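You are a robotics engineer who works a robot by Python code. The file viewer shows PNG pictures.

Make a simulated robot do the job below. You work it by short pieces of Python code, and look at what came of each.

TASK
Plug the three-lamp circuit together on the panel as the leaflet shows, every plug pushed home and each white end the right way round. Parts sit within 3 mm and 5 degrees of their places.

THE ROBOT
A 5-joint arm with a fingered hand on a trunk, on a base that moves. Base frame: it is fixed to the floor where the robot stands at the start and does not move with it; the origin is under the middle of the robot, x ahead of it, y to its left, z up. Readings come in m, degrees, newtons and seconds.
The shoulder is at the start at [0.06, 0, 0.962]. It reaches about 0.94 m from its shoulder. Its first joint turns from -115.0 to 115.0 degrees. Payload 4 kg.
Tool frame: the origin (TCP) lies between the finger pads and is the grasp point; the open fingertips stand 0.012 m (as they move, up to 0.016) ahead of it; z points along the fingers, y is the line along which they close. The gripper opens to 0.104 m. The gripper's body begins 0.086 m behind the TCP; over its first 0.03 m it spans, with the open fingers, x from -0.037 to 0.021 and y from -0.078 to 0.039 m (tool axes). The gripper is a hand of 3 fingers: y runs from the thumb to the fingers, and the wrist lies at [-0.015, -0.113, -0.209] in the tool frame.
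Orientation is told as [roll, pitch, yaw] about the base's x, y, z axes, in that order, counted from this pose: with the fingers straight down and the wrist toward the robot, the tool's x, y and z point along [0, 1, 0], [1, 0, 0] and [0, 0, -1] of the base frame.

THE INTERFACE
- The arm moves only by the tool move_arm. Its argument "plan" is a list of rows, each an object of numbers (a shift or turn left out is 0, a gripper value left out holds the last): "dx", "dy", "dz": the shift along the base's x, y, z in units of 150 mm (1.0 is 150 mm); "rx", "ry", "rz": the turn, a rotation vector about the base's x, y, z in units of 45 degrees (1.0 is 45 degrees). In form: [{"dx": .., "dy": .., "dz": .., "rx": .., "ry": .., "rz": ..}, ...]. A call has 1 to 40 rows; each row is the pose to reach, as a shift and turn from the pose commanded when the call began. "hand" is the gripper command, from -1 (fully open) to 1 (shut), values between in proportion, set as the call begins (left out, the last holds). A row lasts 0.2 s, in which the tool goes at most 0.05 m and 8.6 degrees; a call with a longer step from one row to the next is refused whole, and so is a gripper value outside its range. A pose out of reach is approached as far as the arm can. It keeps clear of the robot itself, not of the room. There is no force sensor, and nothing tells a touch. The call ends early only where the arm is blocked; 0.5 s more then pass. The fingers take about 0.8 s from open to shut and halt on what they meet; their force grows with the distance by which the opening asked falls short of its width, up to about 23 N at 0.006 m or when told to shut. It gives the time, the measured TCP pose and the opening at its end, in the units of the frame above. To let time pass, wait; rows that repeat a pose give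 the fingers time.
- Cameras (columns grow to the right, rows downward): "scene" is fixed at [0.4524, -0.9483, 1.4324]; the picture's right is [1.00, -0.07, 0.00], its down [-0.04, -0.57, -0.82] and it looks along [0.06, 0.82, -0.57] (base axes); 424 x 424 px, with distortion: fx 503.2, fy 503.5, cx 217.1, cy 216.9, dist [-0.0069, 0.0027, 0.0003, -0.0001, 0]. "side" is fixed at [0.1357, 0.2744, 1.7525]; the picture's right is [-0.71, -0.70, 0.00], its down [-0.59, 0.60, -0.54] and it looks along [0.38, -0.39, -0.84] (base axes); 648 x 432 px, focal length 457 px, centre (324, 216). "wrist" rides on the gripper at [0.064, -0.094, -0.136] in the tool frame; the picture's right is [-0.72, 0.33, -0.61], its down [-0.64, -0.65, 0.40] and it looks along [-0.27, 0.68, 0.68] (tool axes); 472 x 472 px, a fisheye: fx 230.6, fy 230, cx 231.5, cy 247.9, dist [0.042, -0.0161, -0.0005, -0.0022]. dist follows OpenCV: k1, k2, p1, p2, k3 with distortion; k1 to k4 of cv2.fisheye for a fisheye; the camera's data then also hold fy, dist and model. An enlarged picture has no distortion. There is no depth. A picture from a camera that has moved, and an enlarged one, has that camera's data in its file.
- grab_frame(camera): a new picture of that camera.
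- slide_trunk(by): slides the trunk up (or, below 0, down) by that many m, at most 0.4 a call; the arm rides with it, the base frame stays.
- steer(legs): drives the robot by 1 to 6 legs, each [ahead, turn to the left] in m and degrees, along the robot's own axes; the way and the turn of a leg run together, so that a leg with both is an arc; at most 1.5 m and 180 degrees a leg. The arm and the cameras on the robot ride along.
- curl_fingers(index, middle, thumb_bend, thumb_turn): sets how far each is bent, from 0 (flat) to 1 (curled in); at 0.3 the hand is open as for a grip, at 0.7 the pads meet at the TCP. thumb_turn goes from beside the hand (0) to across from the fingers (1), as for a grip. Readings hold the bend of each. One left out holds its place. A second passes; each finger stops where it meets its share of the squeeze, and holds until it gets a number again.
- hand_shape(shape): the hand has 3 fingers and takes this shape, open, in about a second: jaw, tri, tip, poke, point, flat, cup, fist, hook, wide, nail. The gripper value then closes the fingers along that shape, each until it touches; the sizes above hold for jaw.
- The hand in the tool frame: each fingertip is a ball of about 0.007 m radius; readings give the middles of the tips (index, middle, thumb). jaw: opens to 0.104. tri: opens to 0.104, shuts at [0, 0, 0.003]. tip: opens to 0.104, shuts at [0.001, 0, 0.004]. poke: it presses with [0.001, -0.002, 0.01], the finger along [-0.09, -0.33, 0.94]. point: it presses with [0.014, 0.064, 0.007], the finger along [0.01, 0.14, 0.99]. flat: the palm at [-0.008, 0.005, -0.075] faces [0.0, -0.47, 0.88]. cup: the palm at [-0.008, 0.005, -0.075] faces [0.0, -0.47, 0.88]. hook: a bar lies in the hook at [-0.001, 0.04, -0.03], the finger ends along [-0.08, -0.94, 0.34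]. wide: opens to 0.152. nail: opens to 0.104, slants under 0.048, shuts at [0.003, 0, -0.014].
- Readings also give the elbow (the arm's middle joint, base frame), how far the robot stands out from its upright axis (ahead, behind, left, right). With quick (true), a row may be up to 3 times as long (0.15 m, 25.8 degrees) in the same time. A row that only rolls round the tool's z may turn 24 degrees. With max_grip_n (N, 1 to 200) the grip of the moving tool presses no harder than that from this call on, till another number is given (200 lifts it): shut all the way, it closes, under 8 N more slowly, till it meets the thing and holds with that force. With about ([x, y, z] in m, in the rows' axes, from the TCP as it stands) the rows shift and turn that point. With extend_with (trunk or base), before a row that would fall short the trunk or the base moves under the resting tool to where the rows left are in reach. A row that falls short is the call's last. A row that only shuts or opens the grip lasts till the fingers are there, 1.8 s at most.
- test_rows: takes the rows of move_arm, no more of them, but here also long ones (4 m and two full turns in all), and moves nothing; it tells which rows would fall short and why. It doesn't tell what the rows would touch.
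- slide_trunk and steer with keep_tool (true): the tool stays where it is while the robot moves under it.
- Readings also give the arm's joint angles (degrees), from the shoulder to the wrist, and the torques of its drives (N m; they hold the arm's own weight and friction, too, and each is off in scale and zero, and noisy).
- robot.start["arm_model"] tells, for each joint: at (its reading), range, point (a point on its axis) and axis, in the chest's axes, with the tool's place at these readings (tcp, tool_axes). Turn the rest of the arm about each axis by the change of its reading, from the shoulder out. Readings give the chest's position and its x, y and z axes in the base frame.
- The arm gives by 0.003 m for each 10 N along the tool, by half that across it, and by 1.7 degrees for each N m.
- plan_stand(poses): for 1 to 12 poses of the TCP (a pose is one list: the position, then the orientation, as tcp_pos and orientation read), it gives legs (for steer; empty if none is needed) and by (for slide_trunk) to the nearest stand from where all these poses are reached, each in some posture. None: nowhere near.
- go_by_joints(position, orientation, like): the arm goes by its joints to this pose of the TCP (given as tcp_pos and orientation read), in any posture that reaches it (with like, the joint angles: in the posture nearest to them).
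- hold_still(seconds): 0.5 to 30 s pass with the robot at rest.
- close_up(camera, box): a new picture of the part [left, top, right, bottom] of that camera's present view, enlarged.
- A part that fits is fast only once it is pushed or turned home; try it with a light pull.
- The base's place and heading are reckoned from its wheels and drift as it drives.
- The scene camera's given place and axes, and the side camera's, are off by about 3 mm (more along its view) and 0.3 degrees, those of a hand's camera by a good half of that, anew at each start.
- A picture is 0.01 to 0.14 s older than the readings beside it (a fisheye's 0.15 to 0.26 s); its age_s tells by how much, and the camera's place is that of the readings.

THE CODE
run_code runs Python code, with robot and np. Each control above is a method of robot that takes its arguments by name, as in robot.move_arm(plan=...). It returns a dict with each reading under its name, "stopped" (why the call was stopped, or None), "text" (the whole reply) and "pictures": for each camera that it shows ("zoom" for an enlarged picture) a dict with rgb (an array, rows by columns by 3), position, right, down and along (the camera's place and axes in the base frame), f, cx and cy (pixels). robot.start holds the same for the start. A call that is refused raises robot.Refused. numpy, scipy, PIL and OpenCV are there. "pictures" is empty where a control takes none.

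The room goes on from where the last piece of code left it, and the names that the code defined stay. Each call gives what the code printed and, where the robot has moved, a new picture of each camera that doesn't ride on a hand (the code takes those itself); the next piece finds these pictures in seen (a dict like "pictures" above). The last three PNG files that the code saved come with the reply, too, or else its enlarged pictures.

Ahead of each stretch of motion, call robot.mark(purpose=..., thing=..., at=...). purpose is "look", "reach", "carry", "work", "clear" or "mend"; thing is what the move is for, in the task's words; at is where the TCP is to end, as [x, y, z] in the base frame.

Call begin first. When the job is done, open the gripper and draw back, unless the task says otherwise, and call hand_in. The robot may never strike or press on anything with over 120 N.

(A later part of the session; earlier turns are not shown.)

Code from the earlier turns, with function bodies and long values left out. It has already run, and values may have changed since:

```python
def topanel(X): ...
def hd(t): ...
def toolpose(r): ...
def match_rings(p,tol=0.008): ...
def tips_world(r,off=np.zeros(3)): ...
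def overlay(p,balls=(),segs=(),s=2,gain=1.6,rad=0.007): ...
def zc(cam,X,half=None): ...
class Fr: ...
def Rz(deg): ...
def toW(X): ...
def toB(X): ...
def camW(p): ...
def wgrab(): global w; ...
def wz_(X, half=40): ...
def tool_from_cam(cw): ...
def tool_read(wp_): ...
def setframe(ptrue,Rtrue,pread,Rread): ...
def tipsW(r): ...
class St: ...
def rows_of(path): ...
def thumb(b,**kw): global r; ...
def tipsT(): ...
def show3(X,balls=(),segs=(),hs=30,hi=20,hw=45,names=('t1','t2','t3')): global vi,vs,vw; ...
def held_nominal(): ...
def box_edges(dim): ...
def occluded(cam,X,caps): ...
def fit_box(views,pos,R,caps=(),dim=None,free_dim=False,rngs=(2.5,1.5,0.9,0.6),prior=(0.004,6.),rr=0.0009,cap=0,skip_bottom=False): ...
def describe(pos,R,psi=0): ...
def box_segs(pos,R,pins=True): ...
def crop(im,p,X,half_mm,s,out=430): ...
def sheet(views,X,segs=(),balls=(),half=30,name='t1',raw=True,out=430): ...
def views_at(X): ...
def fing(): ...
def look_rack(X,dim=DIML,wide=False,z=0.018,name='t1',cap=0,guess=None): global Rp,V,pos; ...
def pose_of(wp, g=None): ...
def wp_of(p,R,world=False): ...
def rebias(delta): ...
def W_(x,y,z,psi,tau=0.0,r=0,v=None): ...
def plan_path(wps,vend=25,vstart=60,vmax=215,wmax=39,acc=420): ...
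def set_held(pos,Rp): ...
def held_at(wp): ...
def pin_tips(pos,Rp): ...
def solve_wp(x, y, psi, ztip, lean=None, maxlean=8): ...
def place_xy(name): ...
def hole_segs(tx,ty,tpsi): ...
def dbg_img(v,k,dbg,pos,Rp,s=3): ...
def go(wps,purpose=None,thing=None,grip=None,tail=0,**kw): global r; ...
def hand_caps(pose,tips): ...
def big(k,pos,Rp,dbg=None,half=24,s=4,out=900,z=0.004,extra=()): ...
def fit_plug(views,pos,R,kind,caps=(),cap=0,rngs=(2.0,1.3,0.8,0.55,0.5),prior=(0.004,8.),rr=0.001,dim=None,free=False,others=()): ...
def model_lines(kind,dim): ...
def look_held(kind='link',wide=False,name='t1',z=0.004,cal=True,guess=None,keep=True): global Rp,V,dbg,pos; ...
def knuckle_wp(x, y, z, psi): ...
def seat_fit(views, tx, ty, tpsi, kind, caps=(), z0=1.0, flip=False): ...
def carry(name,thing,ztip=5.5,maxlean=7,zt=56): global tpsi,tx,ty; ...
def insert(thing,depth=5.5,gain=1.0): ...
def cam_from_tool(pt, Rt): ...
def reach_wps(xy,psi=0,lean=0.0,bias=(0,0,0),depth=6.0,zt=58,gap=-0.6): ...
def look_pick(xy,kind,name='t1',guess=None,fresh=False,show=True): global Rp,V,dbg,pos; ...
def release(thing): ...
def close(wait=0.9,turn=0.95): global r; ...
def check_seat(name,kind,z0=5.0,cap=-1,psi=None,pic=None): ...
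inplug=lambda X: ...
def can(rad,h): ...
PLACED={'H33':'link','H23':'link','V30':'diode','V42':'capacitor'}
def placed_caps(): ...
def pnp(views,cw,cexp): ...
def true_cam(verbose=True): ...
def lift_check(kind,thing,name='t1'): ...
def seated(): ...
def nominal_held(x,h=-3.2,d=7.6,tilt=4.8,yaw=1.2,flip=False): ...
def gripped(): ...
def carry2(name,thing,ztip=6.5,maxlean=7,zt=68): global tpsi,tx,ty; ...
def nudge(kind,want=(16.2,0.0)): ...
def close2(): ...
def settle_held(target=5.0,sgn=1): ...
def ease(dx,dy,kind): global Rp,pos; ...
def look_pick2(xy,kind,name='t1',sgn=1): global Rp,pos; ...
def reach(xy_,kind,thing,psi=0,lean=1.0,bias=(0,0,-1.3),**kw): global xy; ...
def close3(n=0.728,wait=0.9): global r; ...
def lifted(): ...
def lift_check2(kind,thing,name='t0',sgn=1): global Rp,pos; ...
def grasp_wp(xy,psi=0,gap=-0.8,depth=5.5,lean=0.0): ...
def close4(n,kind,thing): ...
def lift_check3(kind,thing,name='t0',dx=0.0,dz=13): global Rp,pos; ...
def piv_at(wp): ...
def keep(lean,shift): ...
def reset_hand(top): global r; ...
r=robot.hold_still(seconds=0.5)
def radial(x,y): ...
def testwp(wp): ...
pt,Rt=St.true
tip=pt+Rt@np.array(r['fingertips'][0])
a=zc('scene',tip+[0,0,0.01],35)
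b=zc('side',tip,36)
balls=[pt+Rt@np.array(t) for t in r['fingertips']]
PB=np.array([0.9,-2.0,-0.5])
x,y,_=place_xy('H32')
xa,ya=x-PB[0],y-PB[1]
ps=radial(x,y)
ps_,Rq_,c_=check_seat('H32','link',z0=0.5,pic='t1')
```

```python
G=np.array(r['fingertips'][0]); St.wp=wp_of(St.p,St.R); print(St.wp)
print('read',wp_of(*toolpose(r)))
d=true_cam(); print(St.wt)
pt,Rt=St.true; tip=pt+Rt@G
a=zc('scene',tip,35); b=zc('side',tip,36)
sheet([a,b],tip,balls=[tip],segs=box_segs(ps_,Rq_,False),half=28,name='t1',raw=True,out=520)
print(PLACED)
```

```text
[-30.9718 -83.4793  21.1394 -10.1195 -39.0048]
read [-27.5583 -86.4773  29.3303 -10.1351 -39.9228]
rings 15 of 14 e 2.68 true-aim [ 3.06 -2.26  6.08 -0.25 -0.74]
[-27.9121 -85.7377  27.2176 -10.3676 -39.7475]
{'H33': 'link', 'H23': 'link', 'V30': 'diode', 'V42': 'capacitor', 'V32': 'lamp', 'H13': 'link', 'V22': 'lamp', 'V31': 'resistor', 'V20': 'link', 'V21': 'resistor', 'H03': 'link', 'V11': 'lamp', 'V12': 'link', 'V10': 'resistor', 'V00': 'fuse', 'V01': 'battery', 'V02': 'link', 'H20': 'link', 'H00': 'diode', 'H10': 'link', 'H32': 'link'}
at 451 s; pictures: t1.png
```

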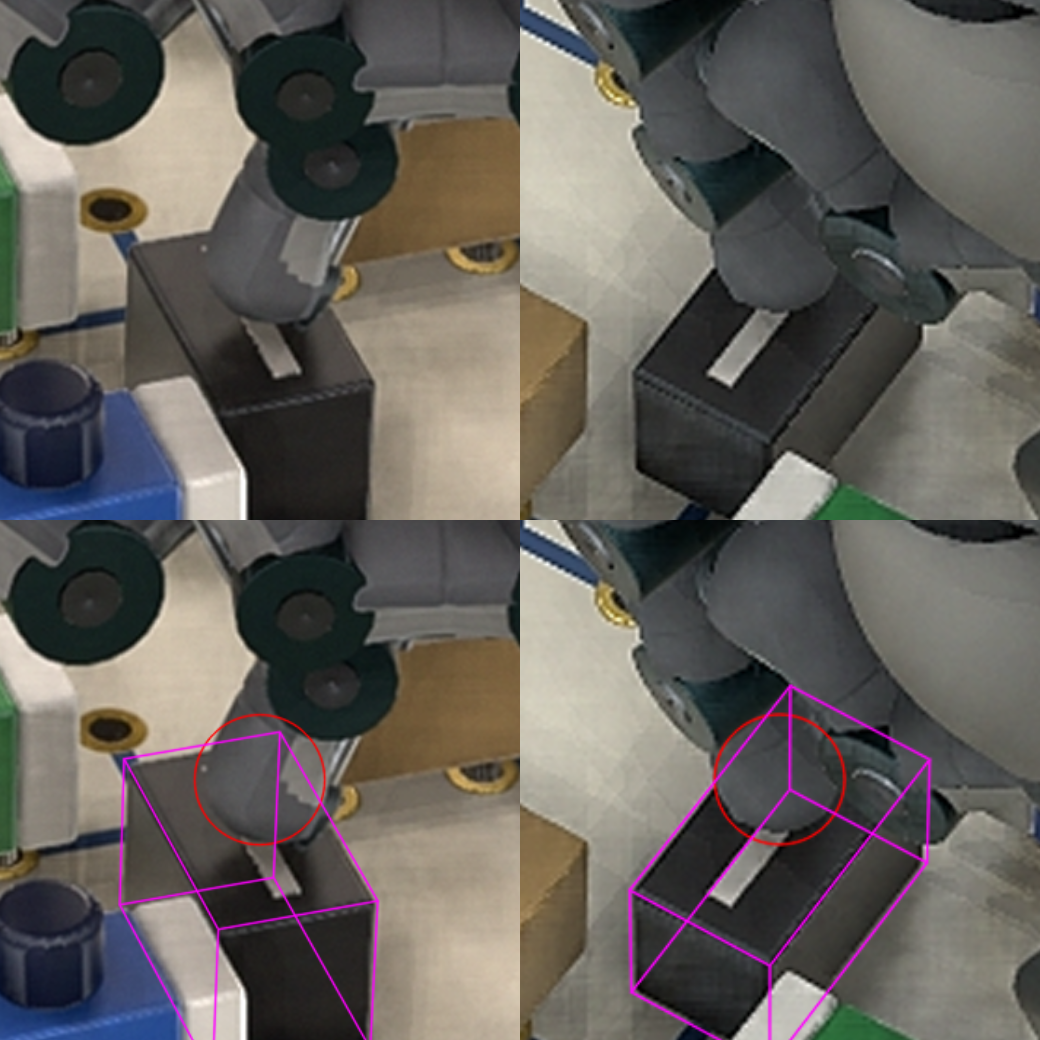

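```python
PROUD=dict(H23=6.2,V30=5.3,V42=8.4,V32=6.7,H13=7.8,V22=7.1,V31=8.6,V20=7.3,V21=7.0,H03=7.4,V11=7.4,V12=7.5,V10=7.2,V00=9.2,V01=8.7,V02=6.5,H20=6.4,H00=5.5,H10=6.8,H32=0.1,H33=0.2)
KH=dict(link=0,lamp=8,capacitor=7.5,battery=2.5,resistor=3,fuse=3.5,diode=2.5); KMAX=dict(link=0,lamp=8.5,capacitor=8,battery=4,resistor=5,fuse=5,diode=5)
KOFF=dict(link=0,lamp=-2.2,capacitor=-0.7,battery=0,resistor=0,fuse=0,diode=-0.7)
def seg_top(a,b):
    top=0; pts=np.linspace(a,b,60)
    for n,k in PLACED.items():
        x,y,ps=place_xy(n); hx,hy=(9,16) if ps==0 else (16,9)
        if ((np.abs(pts[:,0]-x)<hx+9)&(np.abs(pts[:,1]-y)<hy+9)).any(): top=max(top,20+PROUD[n]+KMAX[k])
    return top
def seat(name,pic=None):
    ps_,Rq_,c_=check_seat(name,PLACED[name],z0=0.5,cap=1 if name=='H00' else -1,pic=pic); PROUD[name]=max(0,float(c_.mean())); return c_
def press(name,over=6.5,lean=-37,pic=None):
    k=PLACED[name]; x,y,ps=place_xy(name)
    if ps==0: y+=KOFF[k]
    else: x+=KOFF[k]
    az=radial(x,y); u=np.array([np.cos(np.radians(az)),np.sin(np.radians(az))])
    a=np.array([x-0.9,y+2.0])-0.3*u; b=a-1.9*u
    zt=seg_top(St.wp[:2],a)+7+5.5; zb=20+KH[k]+7-over
    c=St.wp
    go([W_(c[0]+1.5,c[1],zt+2,c[3],c[4],r=9),W_(a[0],a[1],zt+2,az,lean,r=7),W_(a[0],a[1],20+PROUD[name]+KH[k]+7+1.5,az,lean,r=1,v=60),W_(b[0],b[1],zb,az,lean,v=35)],'work','push the %s home'%k,tail=1,vstart=30,vend=20)
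    g=wp_of(*toolpose(r))[2]-St.wp[2]; print('   give',round(g,1),r['fingertips'][0],'elbow',r['joint angles'][3])
    return g,seat(name,pic)
print(press('V42',pic='t1'))
```

```text
t 453.2 9 rows; aim [ -60.7 -111.4   28.   -14.7  -37. ] read-aim [ 2.47 -1.5   8.42 -0.18 -0.71] tau [1.73, -2.13, 1.57, 1.44, -0.17, 1.46, -0.23] chestz 0.9662
   give 8.4 [0.0036, -0.002, 0.0022] elbow 139.0
V42 [ -57.55 -113.79    1.85] [-2.51 -4.41  0.11] [(102, 0.04), (62, 0.07)] corners [3.48 1.02 2.69 0.23]
(np.float64(8.418642479838837), array([3.4788, 1.021 , 2.6885, 0.2307]))
at 453 s; pictures: scene, side, t1.png
```

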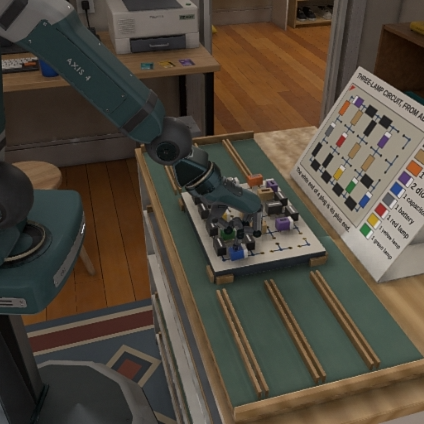

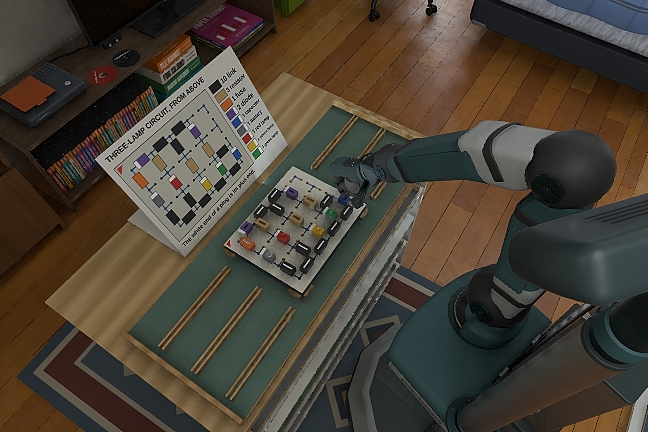

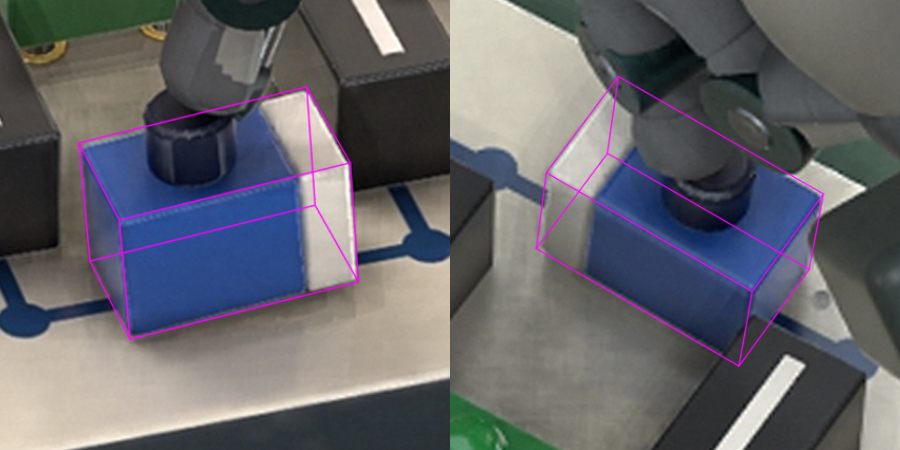

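```python
def nudge(dx,dy,dz,name,pic=None,v=15):
    c=St.wp; go([W_(c[0]+dx,c[1]+dy,c[2]+dz,c[3],c[4],v=v)],None,None,tail=1,vstart=v)
    g=wp_of(*toolpose(r))[2]-St.wp[2]; print('   give',round(g,1),r['fingertips'][0],r['bend'])
    return g,seat(name,pic)
print(nudge(4.5,-1.6,-1.0,'V42',pic='t1'))
```

```text
t 454.2 3 rows; aim [ -56.2 -113.    27.   -14.7  -37. ] read-aim [ 1.32 -1.46  6.71 -0.31 -0.62] tau [1.25, -2.6, 1.68, 0.35, -0.21, 0.99, -0.15] chestz 0.966
   give 6.7 [0.0036, -0.002, 0.0022] [0.71, 0.93, 1.0, 1.0]
V42 [ -57.23 -114.16    0.02] [-1.46  0.2   0.02] [(103, 0.04), (45, 0.06)] corners [ 0.19  0.3  -0.27 -0.16]
(np.float64(6.7099030043903625), array([ 0.1914,  0.3018, -0.2662, -0.1557]))
at 454 s; pictures: scene, side, t1.png
```

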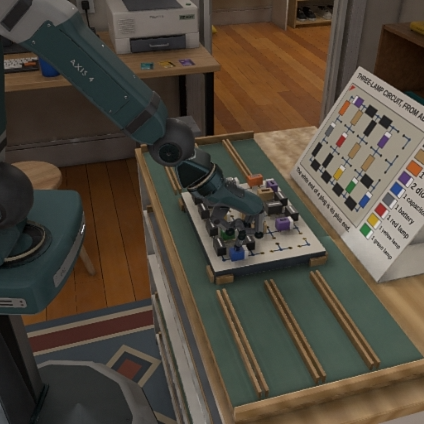

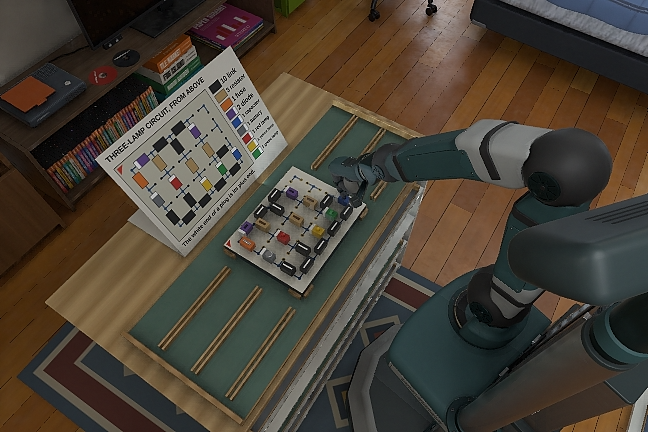

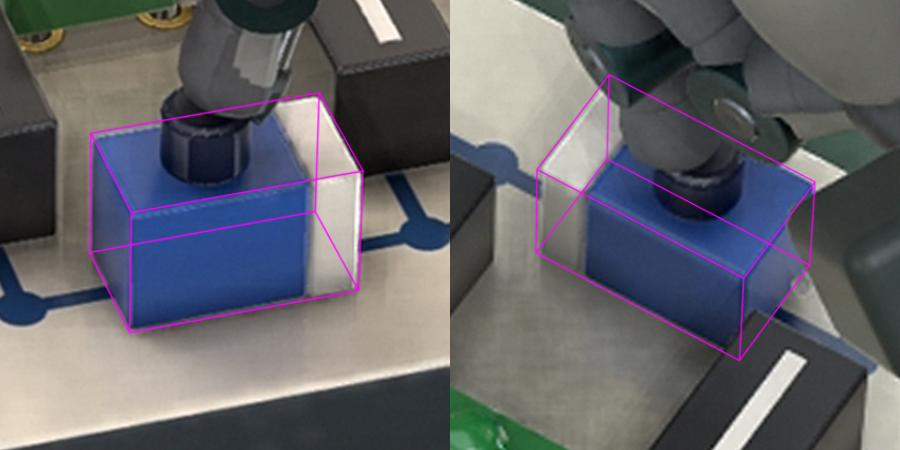

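```python
KOUT=dict(link=0,lamp=1.5,capacitor=1.0,battery=0,resistor=0,fuse=0,diode=0.3)
def press(name,over=6.5,lean=-37,pic=None):
    k=PLACED[name]; x,y,ps=place_xy(name); e=np.array([0,1.]) if ps==0 else np.array([1.,0])
    a=np.array([x-1.1,y+1.7])+KOFF[k]*e; b=a+KOUT[k]*e; az=radial(x,y)
    zt=seg_top(St.wp[:2],a)+7+5.5; zb=20+KH[k]+7-over
    c=St.wp
    go([W_(c[0],c[1],zt+2,c[3],c[4],r=9),W_(a[0],a[1],zt+2,az,lean,r=7),W_(a[0],a[1],20+PROUD[name]+KH[k]+7+1.5,az,lean,r=1,v=60),W_(b[0],b[1],zb,az,lean,v=35)],'work','push the %s home'%k,tail=1,vstart=30,vend=20)
    g=wp_of(*toolpose(r))[2]-St.wp[2]; print('   give',round(g,1),r['fingertips'][0],'elbow',r['joint angles'][3])
    return g,seat(name,pic)
print(press('V32',over=7,pic='t1'))
```

```text
t 456.1 9 rows; aim [-58.8 -55.3  28.   -6.8 -37. ] read-aim [ 2.76  0.85  6.71 -0.01 -0.42] tau [1.14, -4.71, 1.72, -1.59, -0.19, 0.45, -0.13] chestz 0.9662
   give 6.7 [0.0026, -0.0024, 0.0022] elbow 140.5
V32 [-57.74 -56.85   3.54] [-0.95 -4.58 -0.08] [(83, 0.17), (88, 0.03)] corners [4.97 2.41 4.67 2.12]
(np.float64(6.708052729391255), array([4.9658, 2.4119, 4.6691, 2.1152]))
at 456 s; pictures: scene, side, t1.png
```

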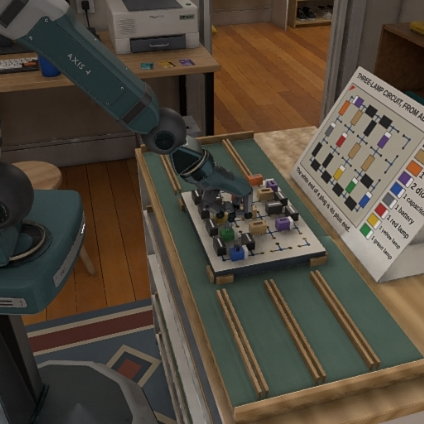

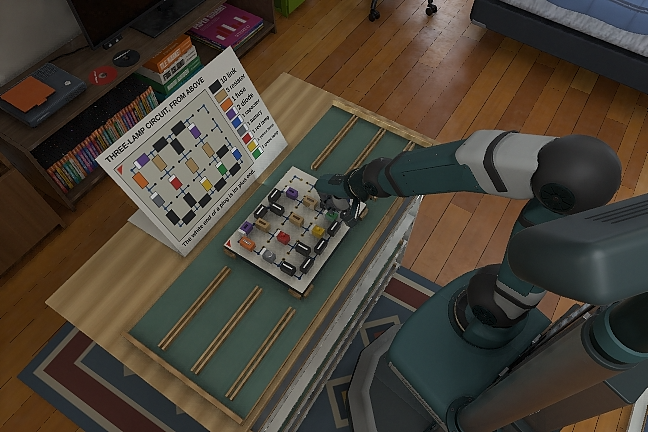

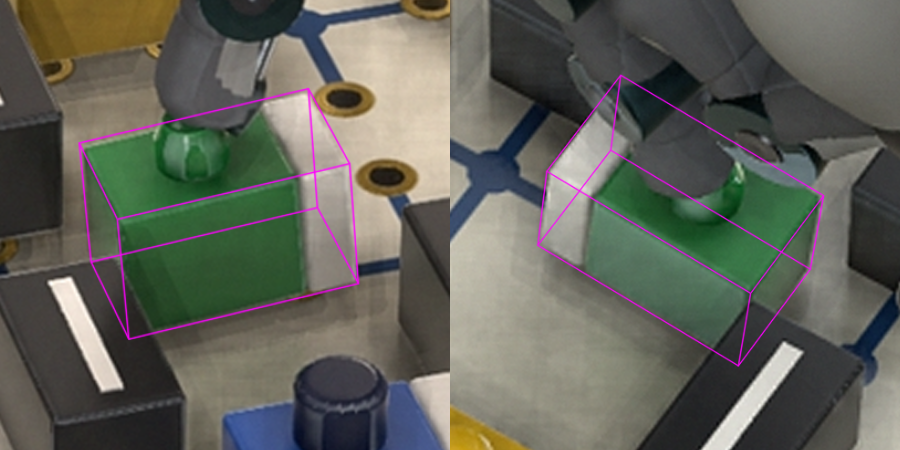

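```python
print(nudge(1.8,-2.0,-6.0,'V32',pic='t1',v=20))
print(wp_of(*toolpose(r)))
```

```text
t 457.1 3 rows; aim [-57.  -57.3  22.   -6.8 -37. ] read-aim [ 4.1   0.23  8.51 -0.08 -0.62] tau [1.87, -1.07, 1.59, 1.91, -0.2, 1.36, -0.28] chestz 0.966
   give 8.5 [0.0026, -0.0024, 0.0022] [0.72, 0.93, 1.0, 1.0]
V32 [-57.33 -57.1    0.04] [-0.58 -0.17 -0.03] [(87, 0.13), (83, 0.06)] corners [ 0.18  0.09 -0.   -0.09]
(np.float64(8.50601936797581), array([ 0.1823,  0.09  , -0.0014, -0.0938]))
[-52.9039 -57.07    30.506   -6.9117 -37.6241]
at 457 s; pictures: scene, side, t1.png
```

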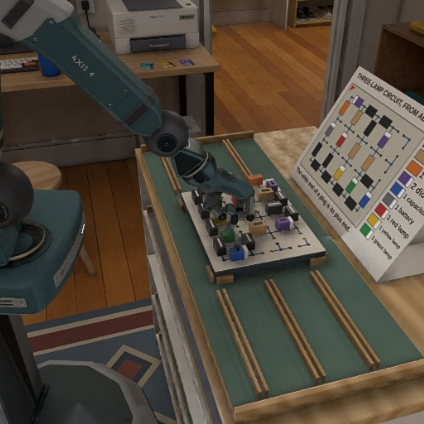

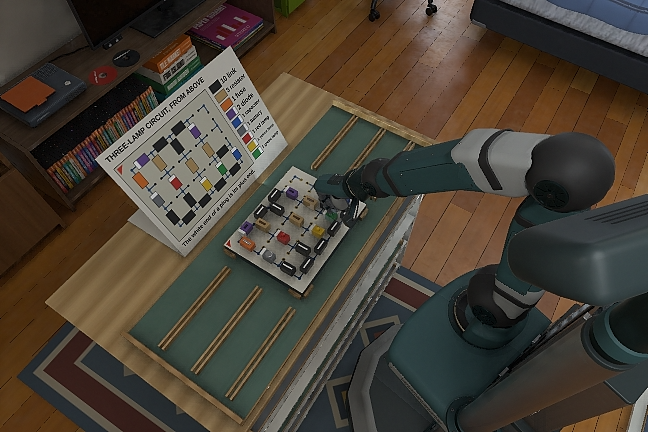

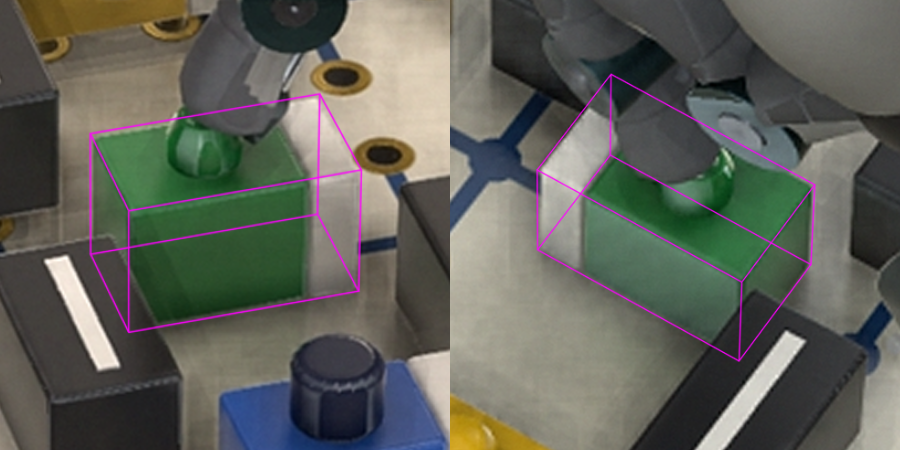

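```python
G=np.array([0.0028,-0.0015,0.0024]); St.wp=wp_of(St.p,St.R)
KH=dict(link=0,lamp=0,capacitor=4,battery=1,resistor=1,fuse=1,diode=1); KOFF=dict(link=0,lamp=0.8,capacitor=0,battery=0,resistor=0,fuse=0,diode=0)
def press(name,over=7,lean=-37,pic=None,out=1.0):
    k=PLACED[name]; x,y,ps=place_xy(name); e=np.array([0,1.]) if ps==0 else np.array([1.,0])
    a=np.array([x-1.6,y+1.2])+KOFF[k]*e; b=a+(out*e if ps else 0); az=radial(x,y)
    zt=seg_top(St.wp[:2],a)+7+5.5; zb=20+KH[k]+7-over
    c=St.wp
    go([W_(c[0],c[1],zt+2,c[3],c[4],r=9),W_(a[0],a[1],zt+2,az,lean,r=7),W_(a[0],a[1],20+PROUD[name]+KMAX[k]*0.5+7+1.5,az,lean,r=1,v=60),W_(b[0],b[1],zb,az,lean,v=35)],'work','push the %s home'%k,tail=1,vstart=30,vend=20)
    g=wp_of(*toolpose(r))[2]-St.wp[2]; print('   give',round(g,1),r['fingertips'][0],'elbow',r['joint angles'][3])
    return g,seat(name,pic)
def run(names,**kw):
    for i,n in enumerate(names):
        g,c=press(n,pic='t%d'%(i%3+1),**kw)
        if r['stopped'] or c.max()>0.7: print('halt at',n); break
run(['H23','V22','H13'])
```

```text
t 459.1 8 rows; aim [-87.1 -27.3  20.   -3.  -37. ] read-aim [ 2.44 -0.49  9.07 -0.32 -0.62] tau [-0.02, -0.14, 1.67, 2.54, -0.2, 2.03, -0.16] chestz 0.9661
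   give 9.1 [0.0029, -0.0015, 0.0022] elbow 145.6
H23 [-85.59 -28.56   0.06] [-0.68  0.26  0.01] [(136, 0.04), (122, 0.04)] corners [ 0.29 -0.09  0.21 -0.17]
t 461.3 10 rows; aim [-56.8   1.2  20.    1.3 -37. ] read-aim [ 3.31 -1.59 10.27 -0.22 -0.72] tau [0.37, -0.26, 1.61, 2.61, -0.21, 1.87, -0.18] chestz 0.9662
   give 10.3 [0.0029, -0.0015, 0.0022] elbow 140.6
V22 [-57.26   0.23   0.22] [-2.45 -0.47 -0.  ] [(62, 0.04), (83, 0.06)] corners [ 0.74  0.47 -0.03 -0.3 ]
halt at V22
at 461 s; pictures: scene, side, t1.png, t2.png
```

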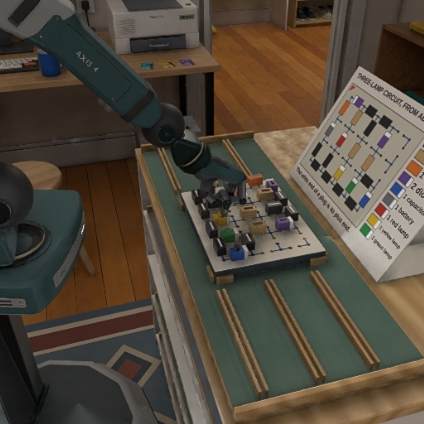

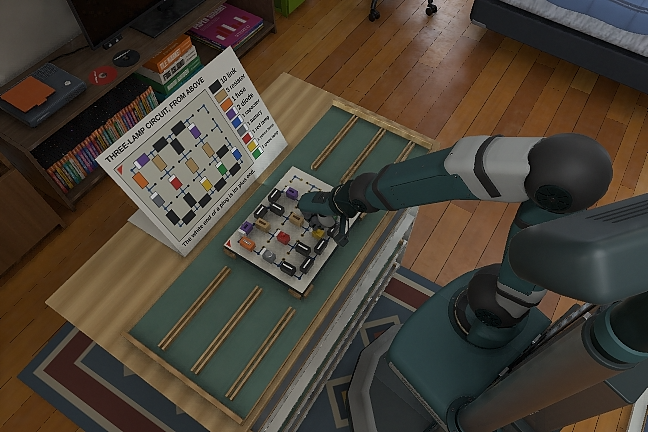

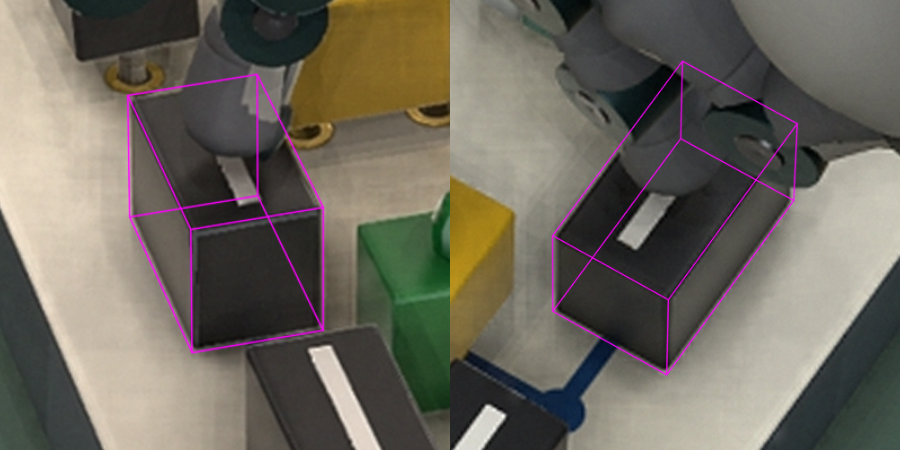

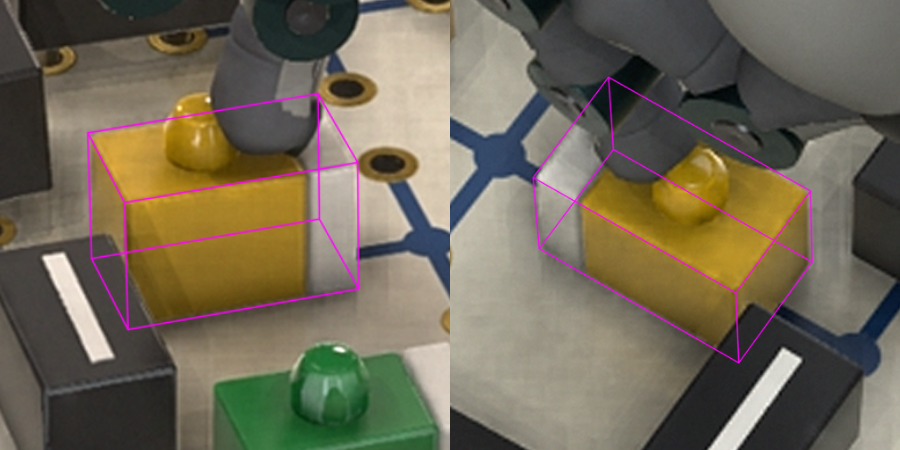

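```python
print(nudge(0,-1.8,0,'V22',pic='t1'))
```

```text
t 462.1 2 rows; aim [-56.8  -0.6  20.    1.3 -37. ] read-aim [ 3.6  -0.37  7.57 -0.19 -0.73] tau [1.06, -1.12, 1.52, 2.28, -0.17, 1.81, -0.24] chestz 0.9659
   give 7.6 [0.0037, -0.0031, 0.0031] [0.72, 0.93, 1.0, 1.0]
V22 [-57.35   0.04  -0.  ] [-0.61 -0.19 -0.01] [(60, 0.04), (84, 0.05)] corners [ 0.15  0.04 -0.04 -0.15]
(np.float64(7.566064966810579), array([ 0.1458,  0.037 , -0.0448, -0.1537]))
at 462 s; pictures: scene, side, t1.png
```

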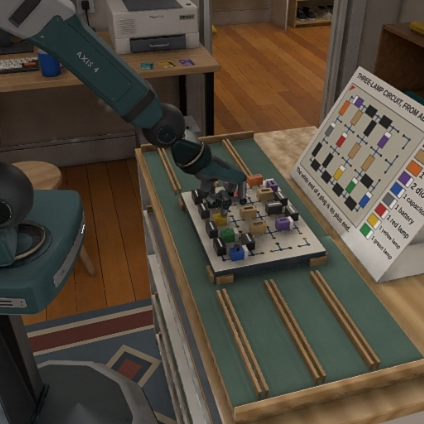

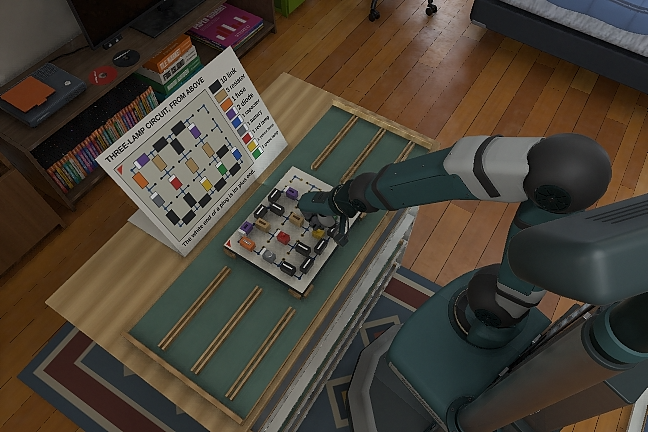

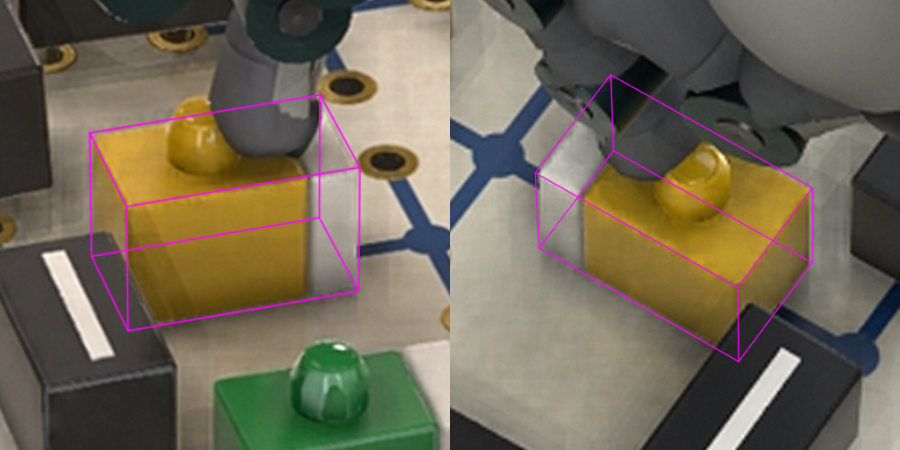

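```python
run(['H13','V12','H03','V02'])
```

```text
t 464.1 9 rows; aim [-87.1  29.7  20.    5.8 -37. ] read-aim [ 2.51 -3.13  9.56 -0.   -0.73] tau [-1.18, 0.13, 1.74, 3.65, -0.19, 2.01, -0.02] chestz 0.9658
   give 9.6 [0.0016, 0.0004, 0.0031] elbow 145.6
H13 [-85.57  29.05   0.42] [-1.94  0.21  0.05] [(148, 0.09), (152, 0.05)] corners [ 1.   -0.09  0.93 -0.15]
halt at H13
at 464 s; pictures: scene, side, t1.png
```

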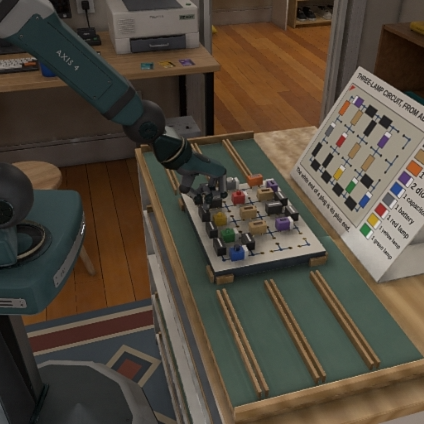

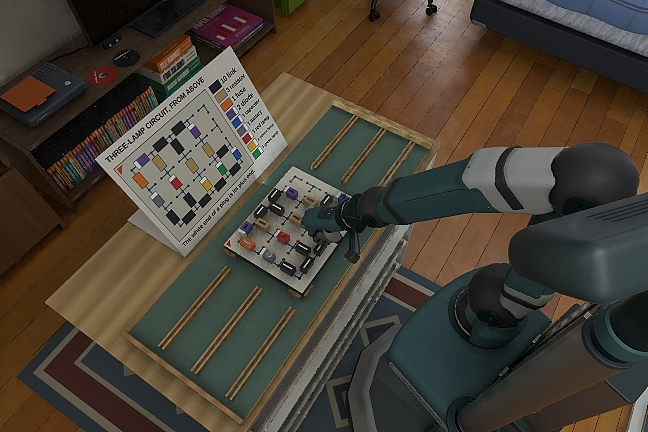

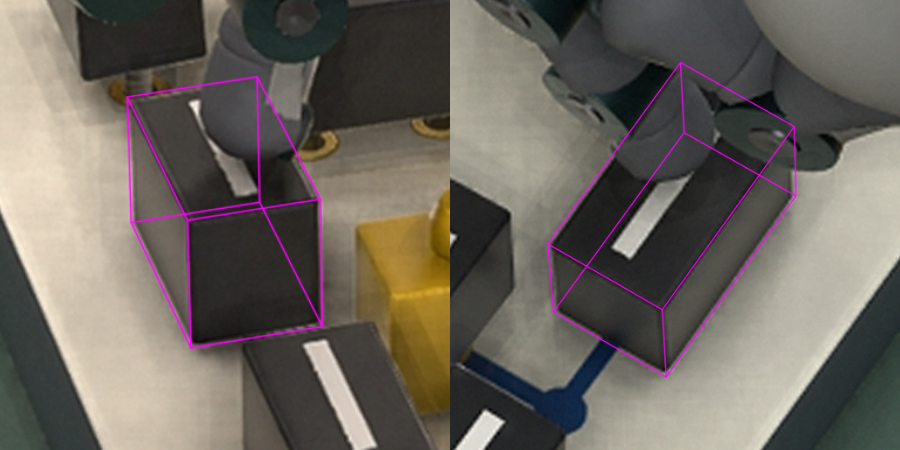

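```python
def level(name,c,pic=None):
    x,y,ps=place_xy(name); ga=((c[2]+c[3])-(c[0]+c[1]))/2/18; gb=((c[1]+c[3])-(c[0]+c[2]))/2/32
    a_=np.radians(ps); g=np.array([ga*np.cos(a_)-gb*np.sin(a_),ga*np.sin(a_)+gb*np.cos(a_)]); n=np.linalg.norm(g)
    d=g/n*min(27*n+1.5,4.5); gv=wp_of(*toolpose(r))[2]-St.wp[2]; dz=-np.clip(9.3-gv+c.mean(),0,6)
    print('   level',d.round(1),round(dz,1)); return nudge(d[0],d[1],dz,name,pic)
def run(names,**kw):
    for i,n in enumerate(names):
        pic='t%d'%(i%3+1); g,c=press(n,pic=pic,**kw)
        if not r['stopped'] and c.max()>0.65: g,c=level(n,c,pic)
        if r['stopped'] or c.max()>0.65: print('halt at',n); break
g,c=level('H13',np.array([1.,-0.09,0.93,-0.15]))
if c.max()<0.65: run(['V12','H03','V02'])
```

```text
level [-0.3 -2.4] -0.2
t 464.6 2 rows; aim [-87.4  27.3  19.8   5.8 -37. ] read-aim [ 4.08 -1.73  9.92  0.13 -0.74] tau [1.1, 0.86, 1.65, 3.58, -0.2, 2.11, -0.27] chestz 0.9655
   give 9.9 [0.0018, -0.0001, 0.0029] [0.71, 0.93, 1.0, 1.0]
H13 [-85.6   28.94  -0.09] [-0.15  0.14 -0.02] [(146, 0.04), (149, 0.05)] corners [-0.02 -0.11 -0.06 -0.15]
t 466.9 9 rows; aim [-57.6  58.2  20.    9.4 -37. ] read-aim [ 1.8  -0.74  9.37  0.16 -0.43] tau [-0.25, -3.07, 1.69, -0.15, -0.16, 0.69, -0.03] chestz 0.9655
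   give 9.4 [0.003, -0.0029, 0.0023] elbow 139.9
V12 [-57.12  57.41   0.13] [-1.98  0.17  0.02] [(63, 0.01), (131, 0.04)] corners [ 0.4   0.49 -0.22 -0.13]
t 468.8 9 rows; aim [-87.1  86.7  20.   14.3 -37. ] read-aim [ 4.12 -1.8   9.47 -0.19 -0.73] tau [0.01, -0.47, 1.89, 2.87, -0.2, 2.1, -0.15] chestz 0.9658
   give 9.5 [0.0029, -0.0016, 0.0037] elbow 143.6
H03 [-85.58  85.76  -0.07] [-0.13  0.35  0.03] [(144, 0.06), (151, 0.06)] corners [ 0.03 -0.05 -0.09 -0.16]
t 470.9 8 rows; aim [-57.6 115.2  20.   17.1 -37. ] read-aim [ 2.94  0.08  7.58  0.06 -0.52] tau [0.1, -3.09, 1.54, 0.67, -0.25, 0.98, -0.11] chestz 0.9655
   give 7.6 [0.0032, -0.0045, 0.0015] elbow 137.3
V02 [-56.78 114.52   0.19] [-1.79  0.06 -0.05] [(20, 0.04), (134, 0.03)] corners [ 0.46  0.49 -0.11 -0.07]
at 471 s; pictures: scene, side, t1.png, t2.png, t3.png
```

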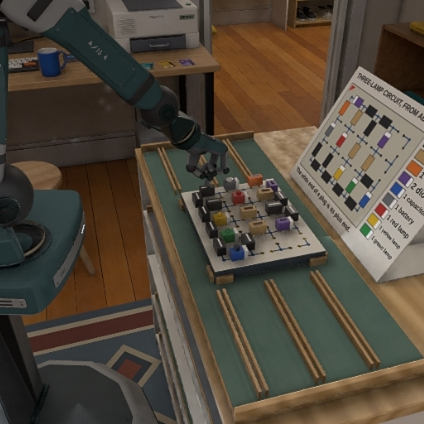

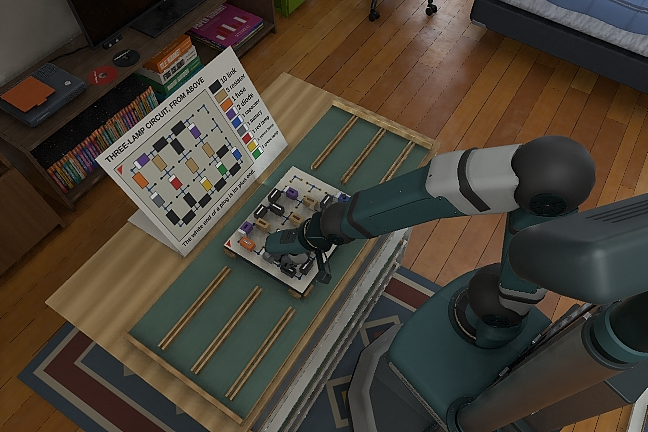

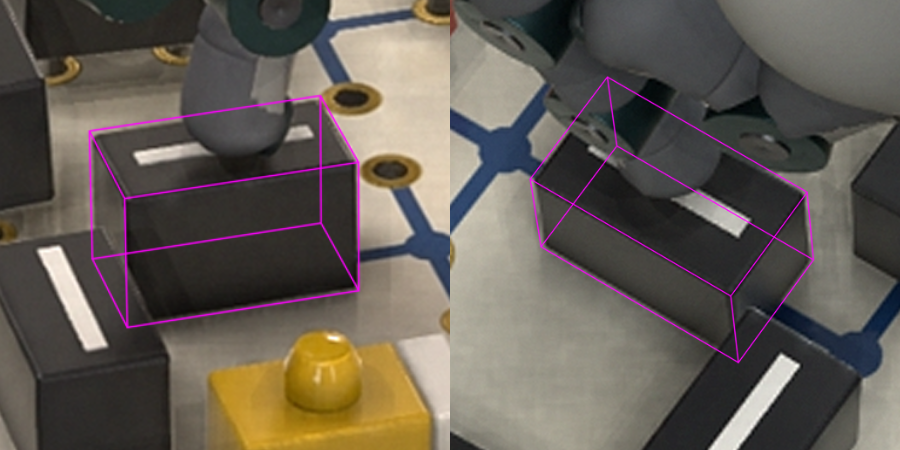

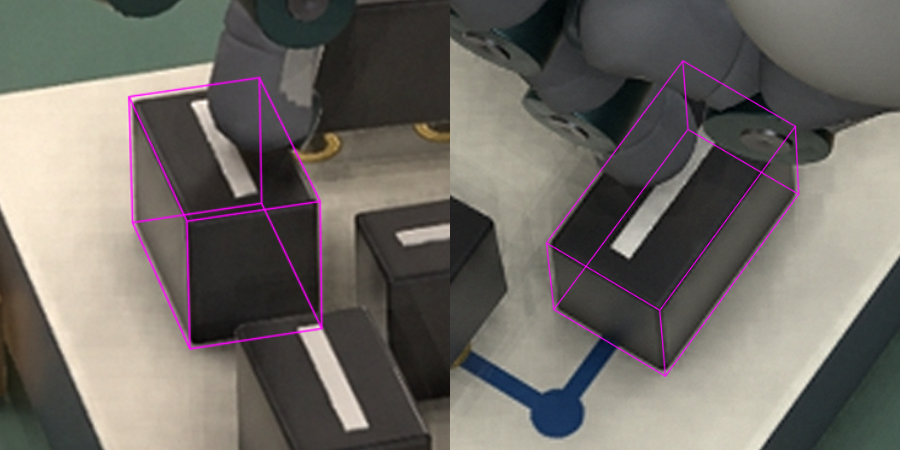

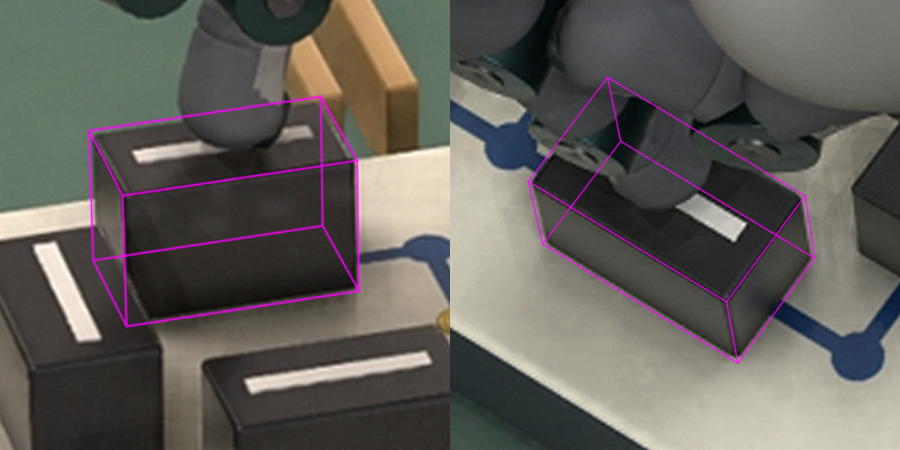

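```python
for n in ['V12','H13','V22','V32','V42']: seat(n)
def press(name,over=7,lean=-38,pic=None,out=1.0):
    k=PLACED[name]; x,y,ps=place_xy(name); e=np.array([0,1.]) if ps==0 else np.array([1.,0])
    a=np.array([x-1.6,y+1.2])+(KOFF[k]*e if ps else np.array([-1.2,0])); b=a+(out*e if ps else 0)+[0,-1.1]; az=radial(x,y)
    zt=seg_top(St.wp[:2],a)+7+5.5; zb=20+KH[k]+7-over
    c=St.wp
    go([W_(c[0],c[1],zt+2,c[3],c[4],r=9),W_(a[0],a[1],zt+2,az,lean,r=7),W_(a[0],a[1],20+PROUD[name]+KMAX[k]*0.5+7+1.5,az,lean,r=1,v=60),W_(b[0],b[1],zb,az,lean,v=35)],'work','push the %s home'%k,tail=1,vstart=30,vend=20)
    g=wp_of(*toolpose(r))[2]-St.wp[2]; print('   give',round(g,1),r['fingertips'][0],'elbow',r['joint angles'][3])
    return g,seat(name,pic)
run(['V01','V11','V21'])
```

```text
V12 [-57.04  57.2    0.1 ] [-0.77  0.24 -0.  ] [(62, 0.07), (35, 0.13)] corners [ 0.15  0.29 -0.09  0.04]
H13 [-85.62  29.12   0.08] [0.25 0.36 0.02] [(176, 0.06), (26, 0.05)] corners [ 0.06  0.2  -0.05  0.09]
V22 [-57.2    0.06   0.06] [-0.06 -0.39  0.  ] [(62, 0.08), (21, 0.51)] corners [ 0.18 -0.04  0.16 -0.06]
V32 [-56.6  -54.8   -1.52] [ 0.2  -0.06  0.  ] [(86, 0.08), (18, 0.44)] corners [-1.53 -1.57 -1.47 -1.51]
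V42 [ -57.23 -113.87   -0.01] [-0.06  0.16  0.  ] [(103, 0.04), (16, 0.02)] corners [-0.05  0.04 -0.07  0.02]
t 473.4 10 rows; aim [ -0.6 114.1  21.   15.1 -38. ] read-aim [ 2.44 -1.04  9.04  0.12 -0.73] tau [1.85, -2.73, 1.37, 2.59, -0.19, 1.83, -0.26] chestz 0.9662
   give 9.0 [0.003, -0.003, 0.0027] elbow 128.3
V01 [  0.01 113.79  -0.77] [-0.68 -0.15 -0.08] [(0, None), (94, 0.05)] corners [-0.63 -0.71 -0.84 -0.92]
t 475.6 10 rows; aim [  0.2  57.1  20.    8.2 -38. ] read-aim [ 3.5  -0.27 10.05 -0.33 -0.92] tau [1.58, -1.88, 1.53, 4.05, -0.2, 2.19, -0.29] chestz 0.9664
   give 10.1 [0.0029, -0.0017, 0.0022] elbow 130.3
V11 [-0.05 56.63 -0.9 ] [-0.9   0.03 -0.02] [(0, None), (89, 0.04)] corners [-0.76 -0.75 -1.04 -1.03]
t 477.9 9 rows; aim [ -0.6   0.1  21.    1.1 -38. ] read-aim [ 1.81  0.54  9.94  0.03 -1.02] tau [3.36, -2.5, 1.59, 2.53, -0.19, 2.06, -0.39] chestz 0.9663
   give 9.9 [0.0022, -0.0031, 0.002] elbow 131.6
V21 [-0.06 -0.23 -0.1 ] [ 0.51 -0.1  -0.01] [(60, 0.03), (98, 0.04)] corners [-0.15 -0.21  0.01 -0.05]
at 478 s; pictures: scene, side, t1.png, t2.png, t3.png
```

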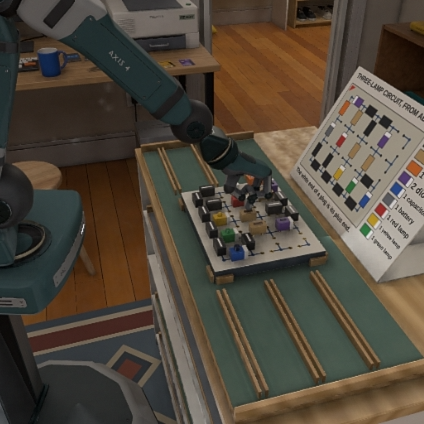

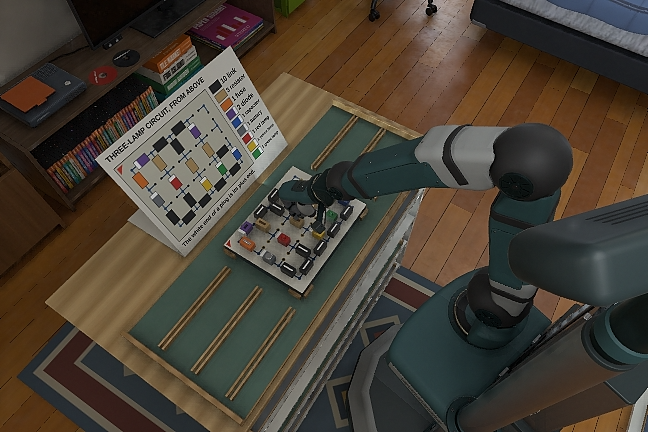

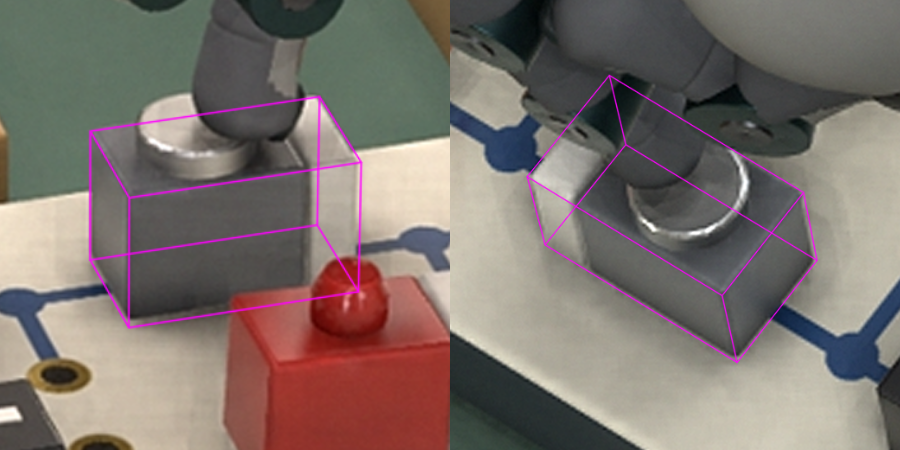

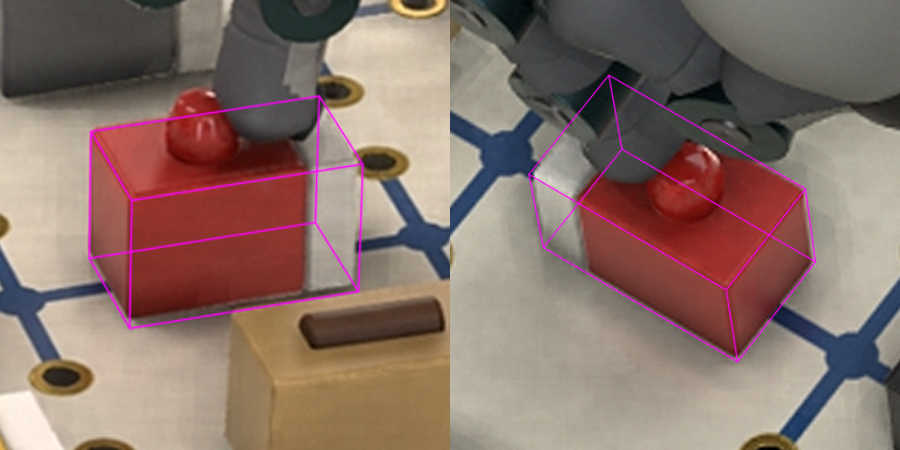

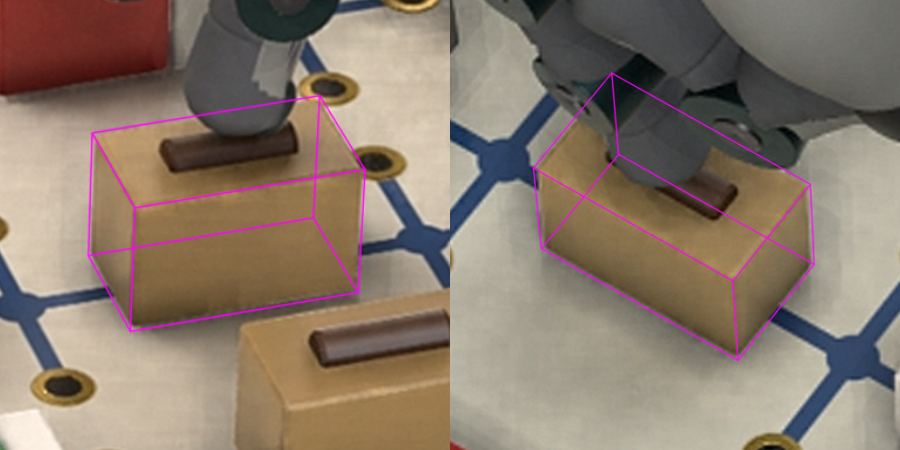

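```python
def hand_caps(pose,tips):   # the hand in the poke shape, tool axes in mm
    W=lambda v:pose[0]+pose[1]@(np.array(v,float)/1000); t=np.array(tips)*1000
    C=[(t[0],[4,6,-15],8.5),([4,6,-15],[6,16,-40],9.5),([6,16,-40],[8,25,-80],11),([-11,0,-27],[-13,33,-28],10),([-13,33,-28],[-14,40,-80],11),(t[1],[-11,0,-27],9),
       (t[2],[3,-22,-24],10),([3,-22,-24],[0,-48,-42],11),([0,-48,-42],[0,-35,-90],17),([0,20,-90],[-10,-60,-130],28),([-15,-60,-130],[-15,-113,-209],36)]
    return [(W(a_),W(b_),c_/1000) for a_,b_,c_ in C]
def seat(name,pic=None):
    p,R=toolpose(r); St.true=(toW(p)+[0,0.0005,-0.002],Rz(Fr.yaw)@R)
    ps_,Rq_,c_=check_seat(name,PLACED[name],z0=0.5,cap=1 if name=='H00' else -1,pic=pic); PROUD[name]=max(0,float(c_.mean())); return c_
seat('V01','t1'); seat('V11','t2'); seat('V21'); seat('V02','t3');
```

```text
V01 [ -0.2  114.03  -0.17] [-0.4  -0.51 -0.04] [(19, 0.02), (102, 0.04)] corners [ 0.03 -0.25 -0.09 -0.38]
V11 [-0.31 57.01 -0.04] [-0.67 -0.48  0.  ] [(43, 0.06), (112, 0.05)] corners [ 0.2  -0.07 -0.01 -0.28]
V21 [-0.07 -0.24 -0.11] [ 0.43  0.02 -0.12] [(99, 0.04), (82, 0.04)] corners [-0.18 -0.17 -0.05 -0.03]
V02 [-56.73 114.25   0.22] [-0.44  0.13  0.02] [(158, 0.06), (176, 0.03)] corners [0.25 0.32 0.11 0.18]
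at 478 s; pictures: t1.png, t2.png, t3.png
```

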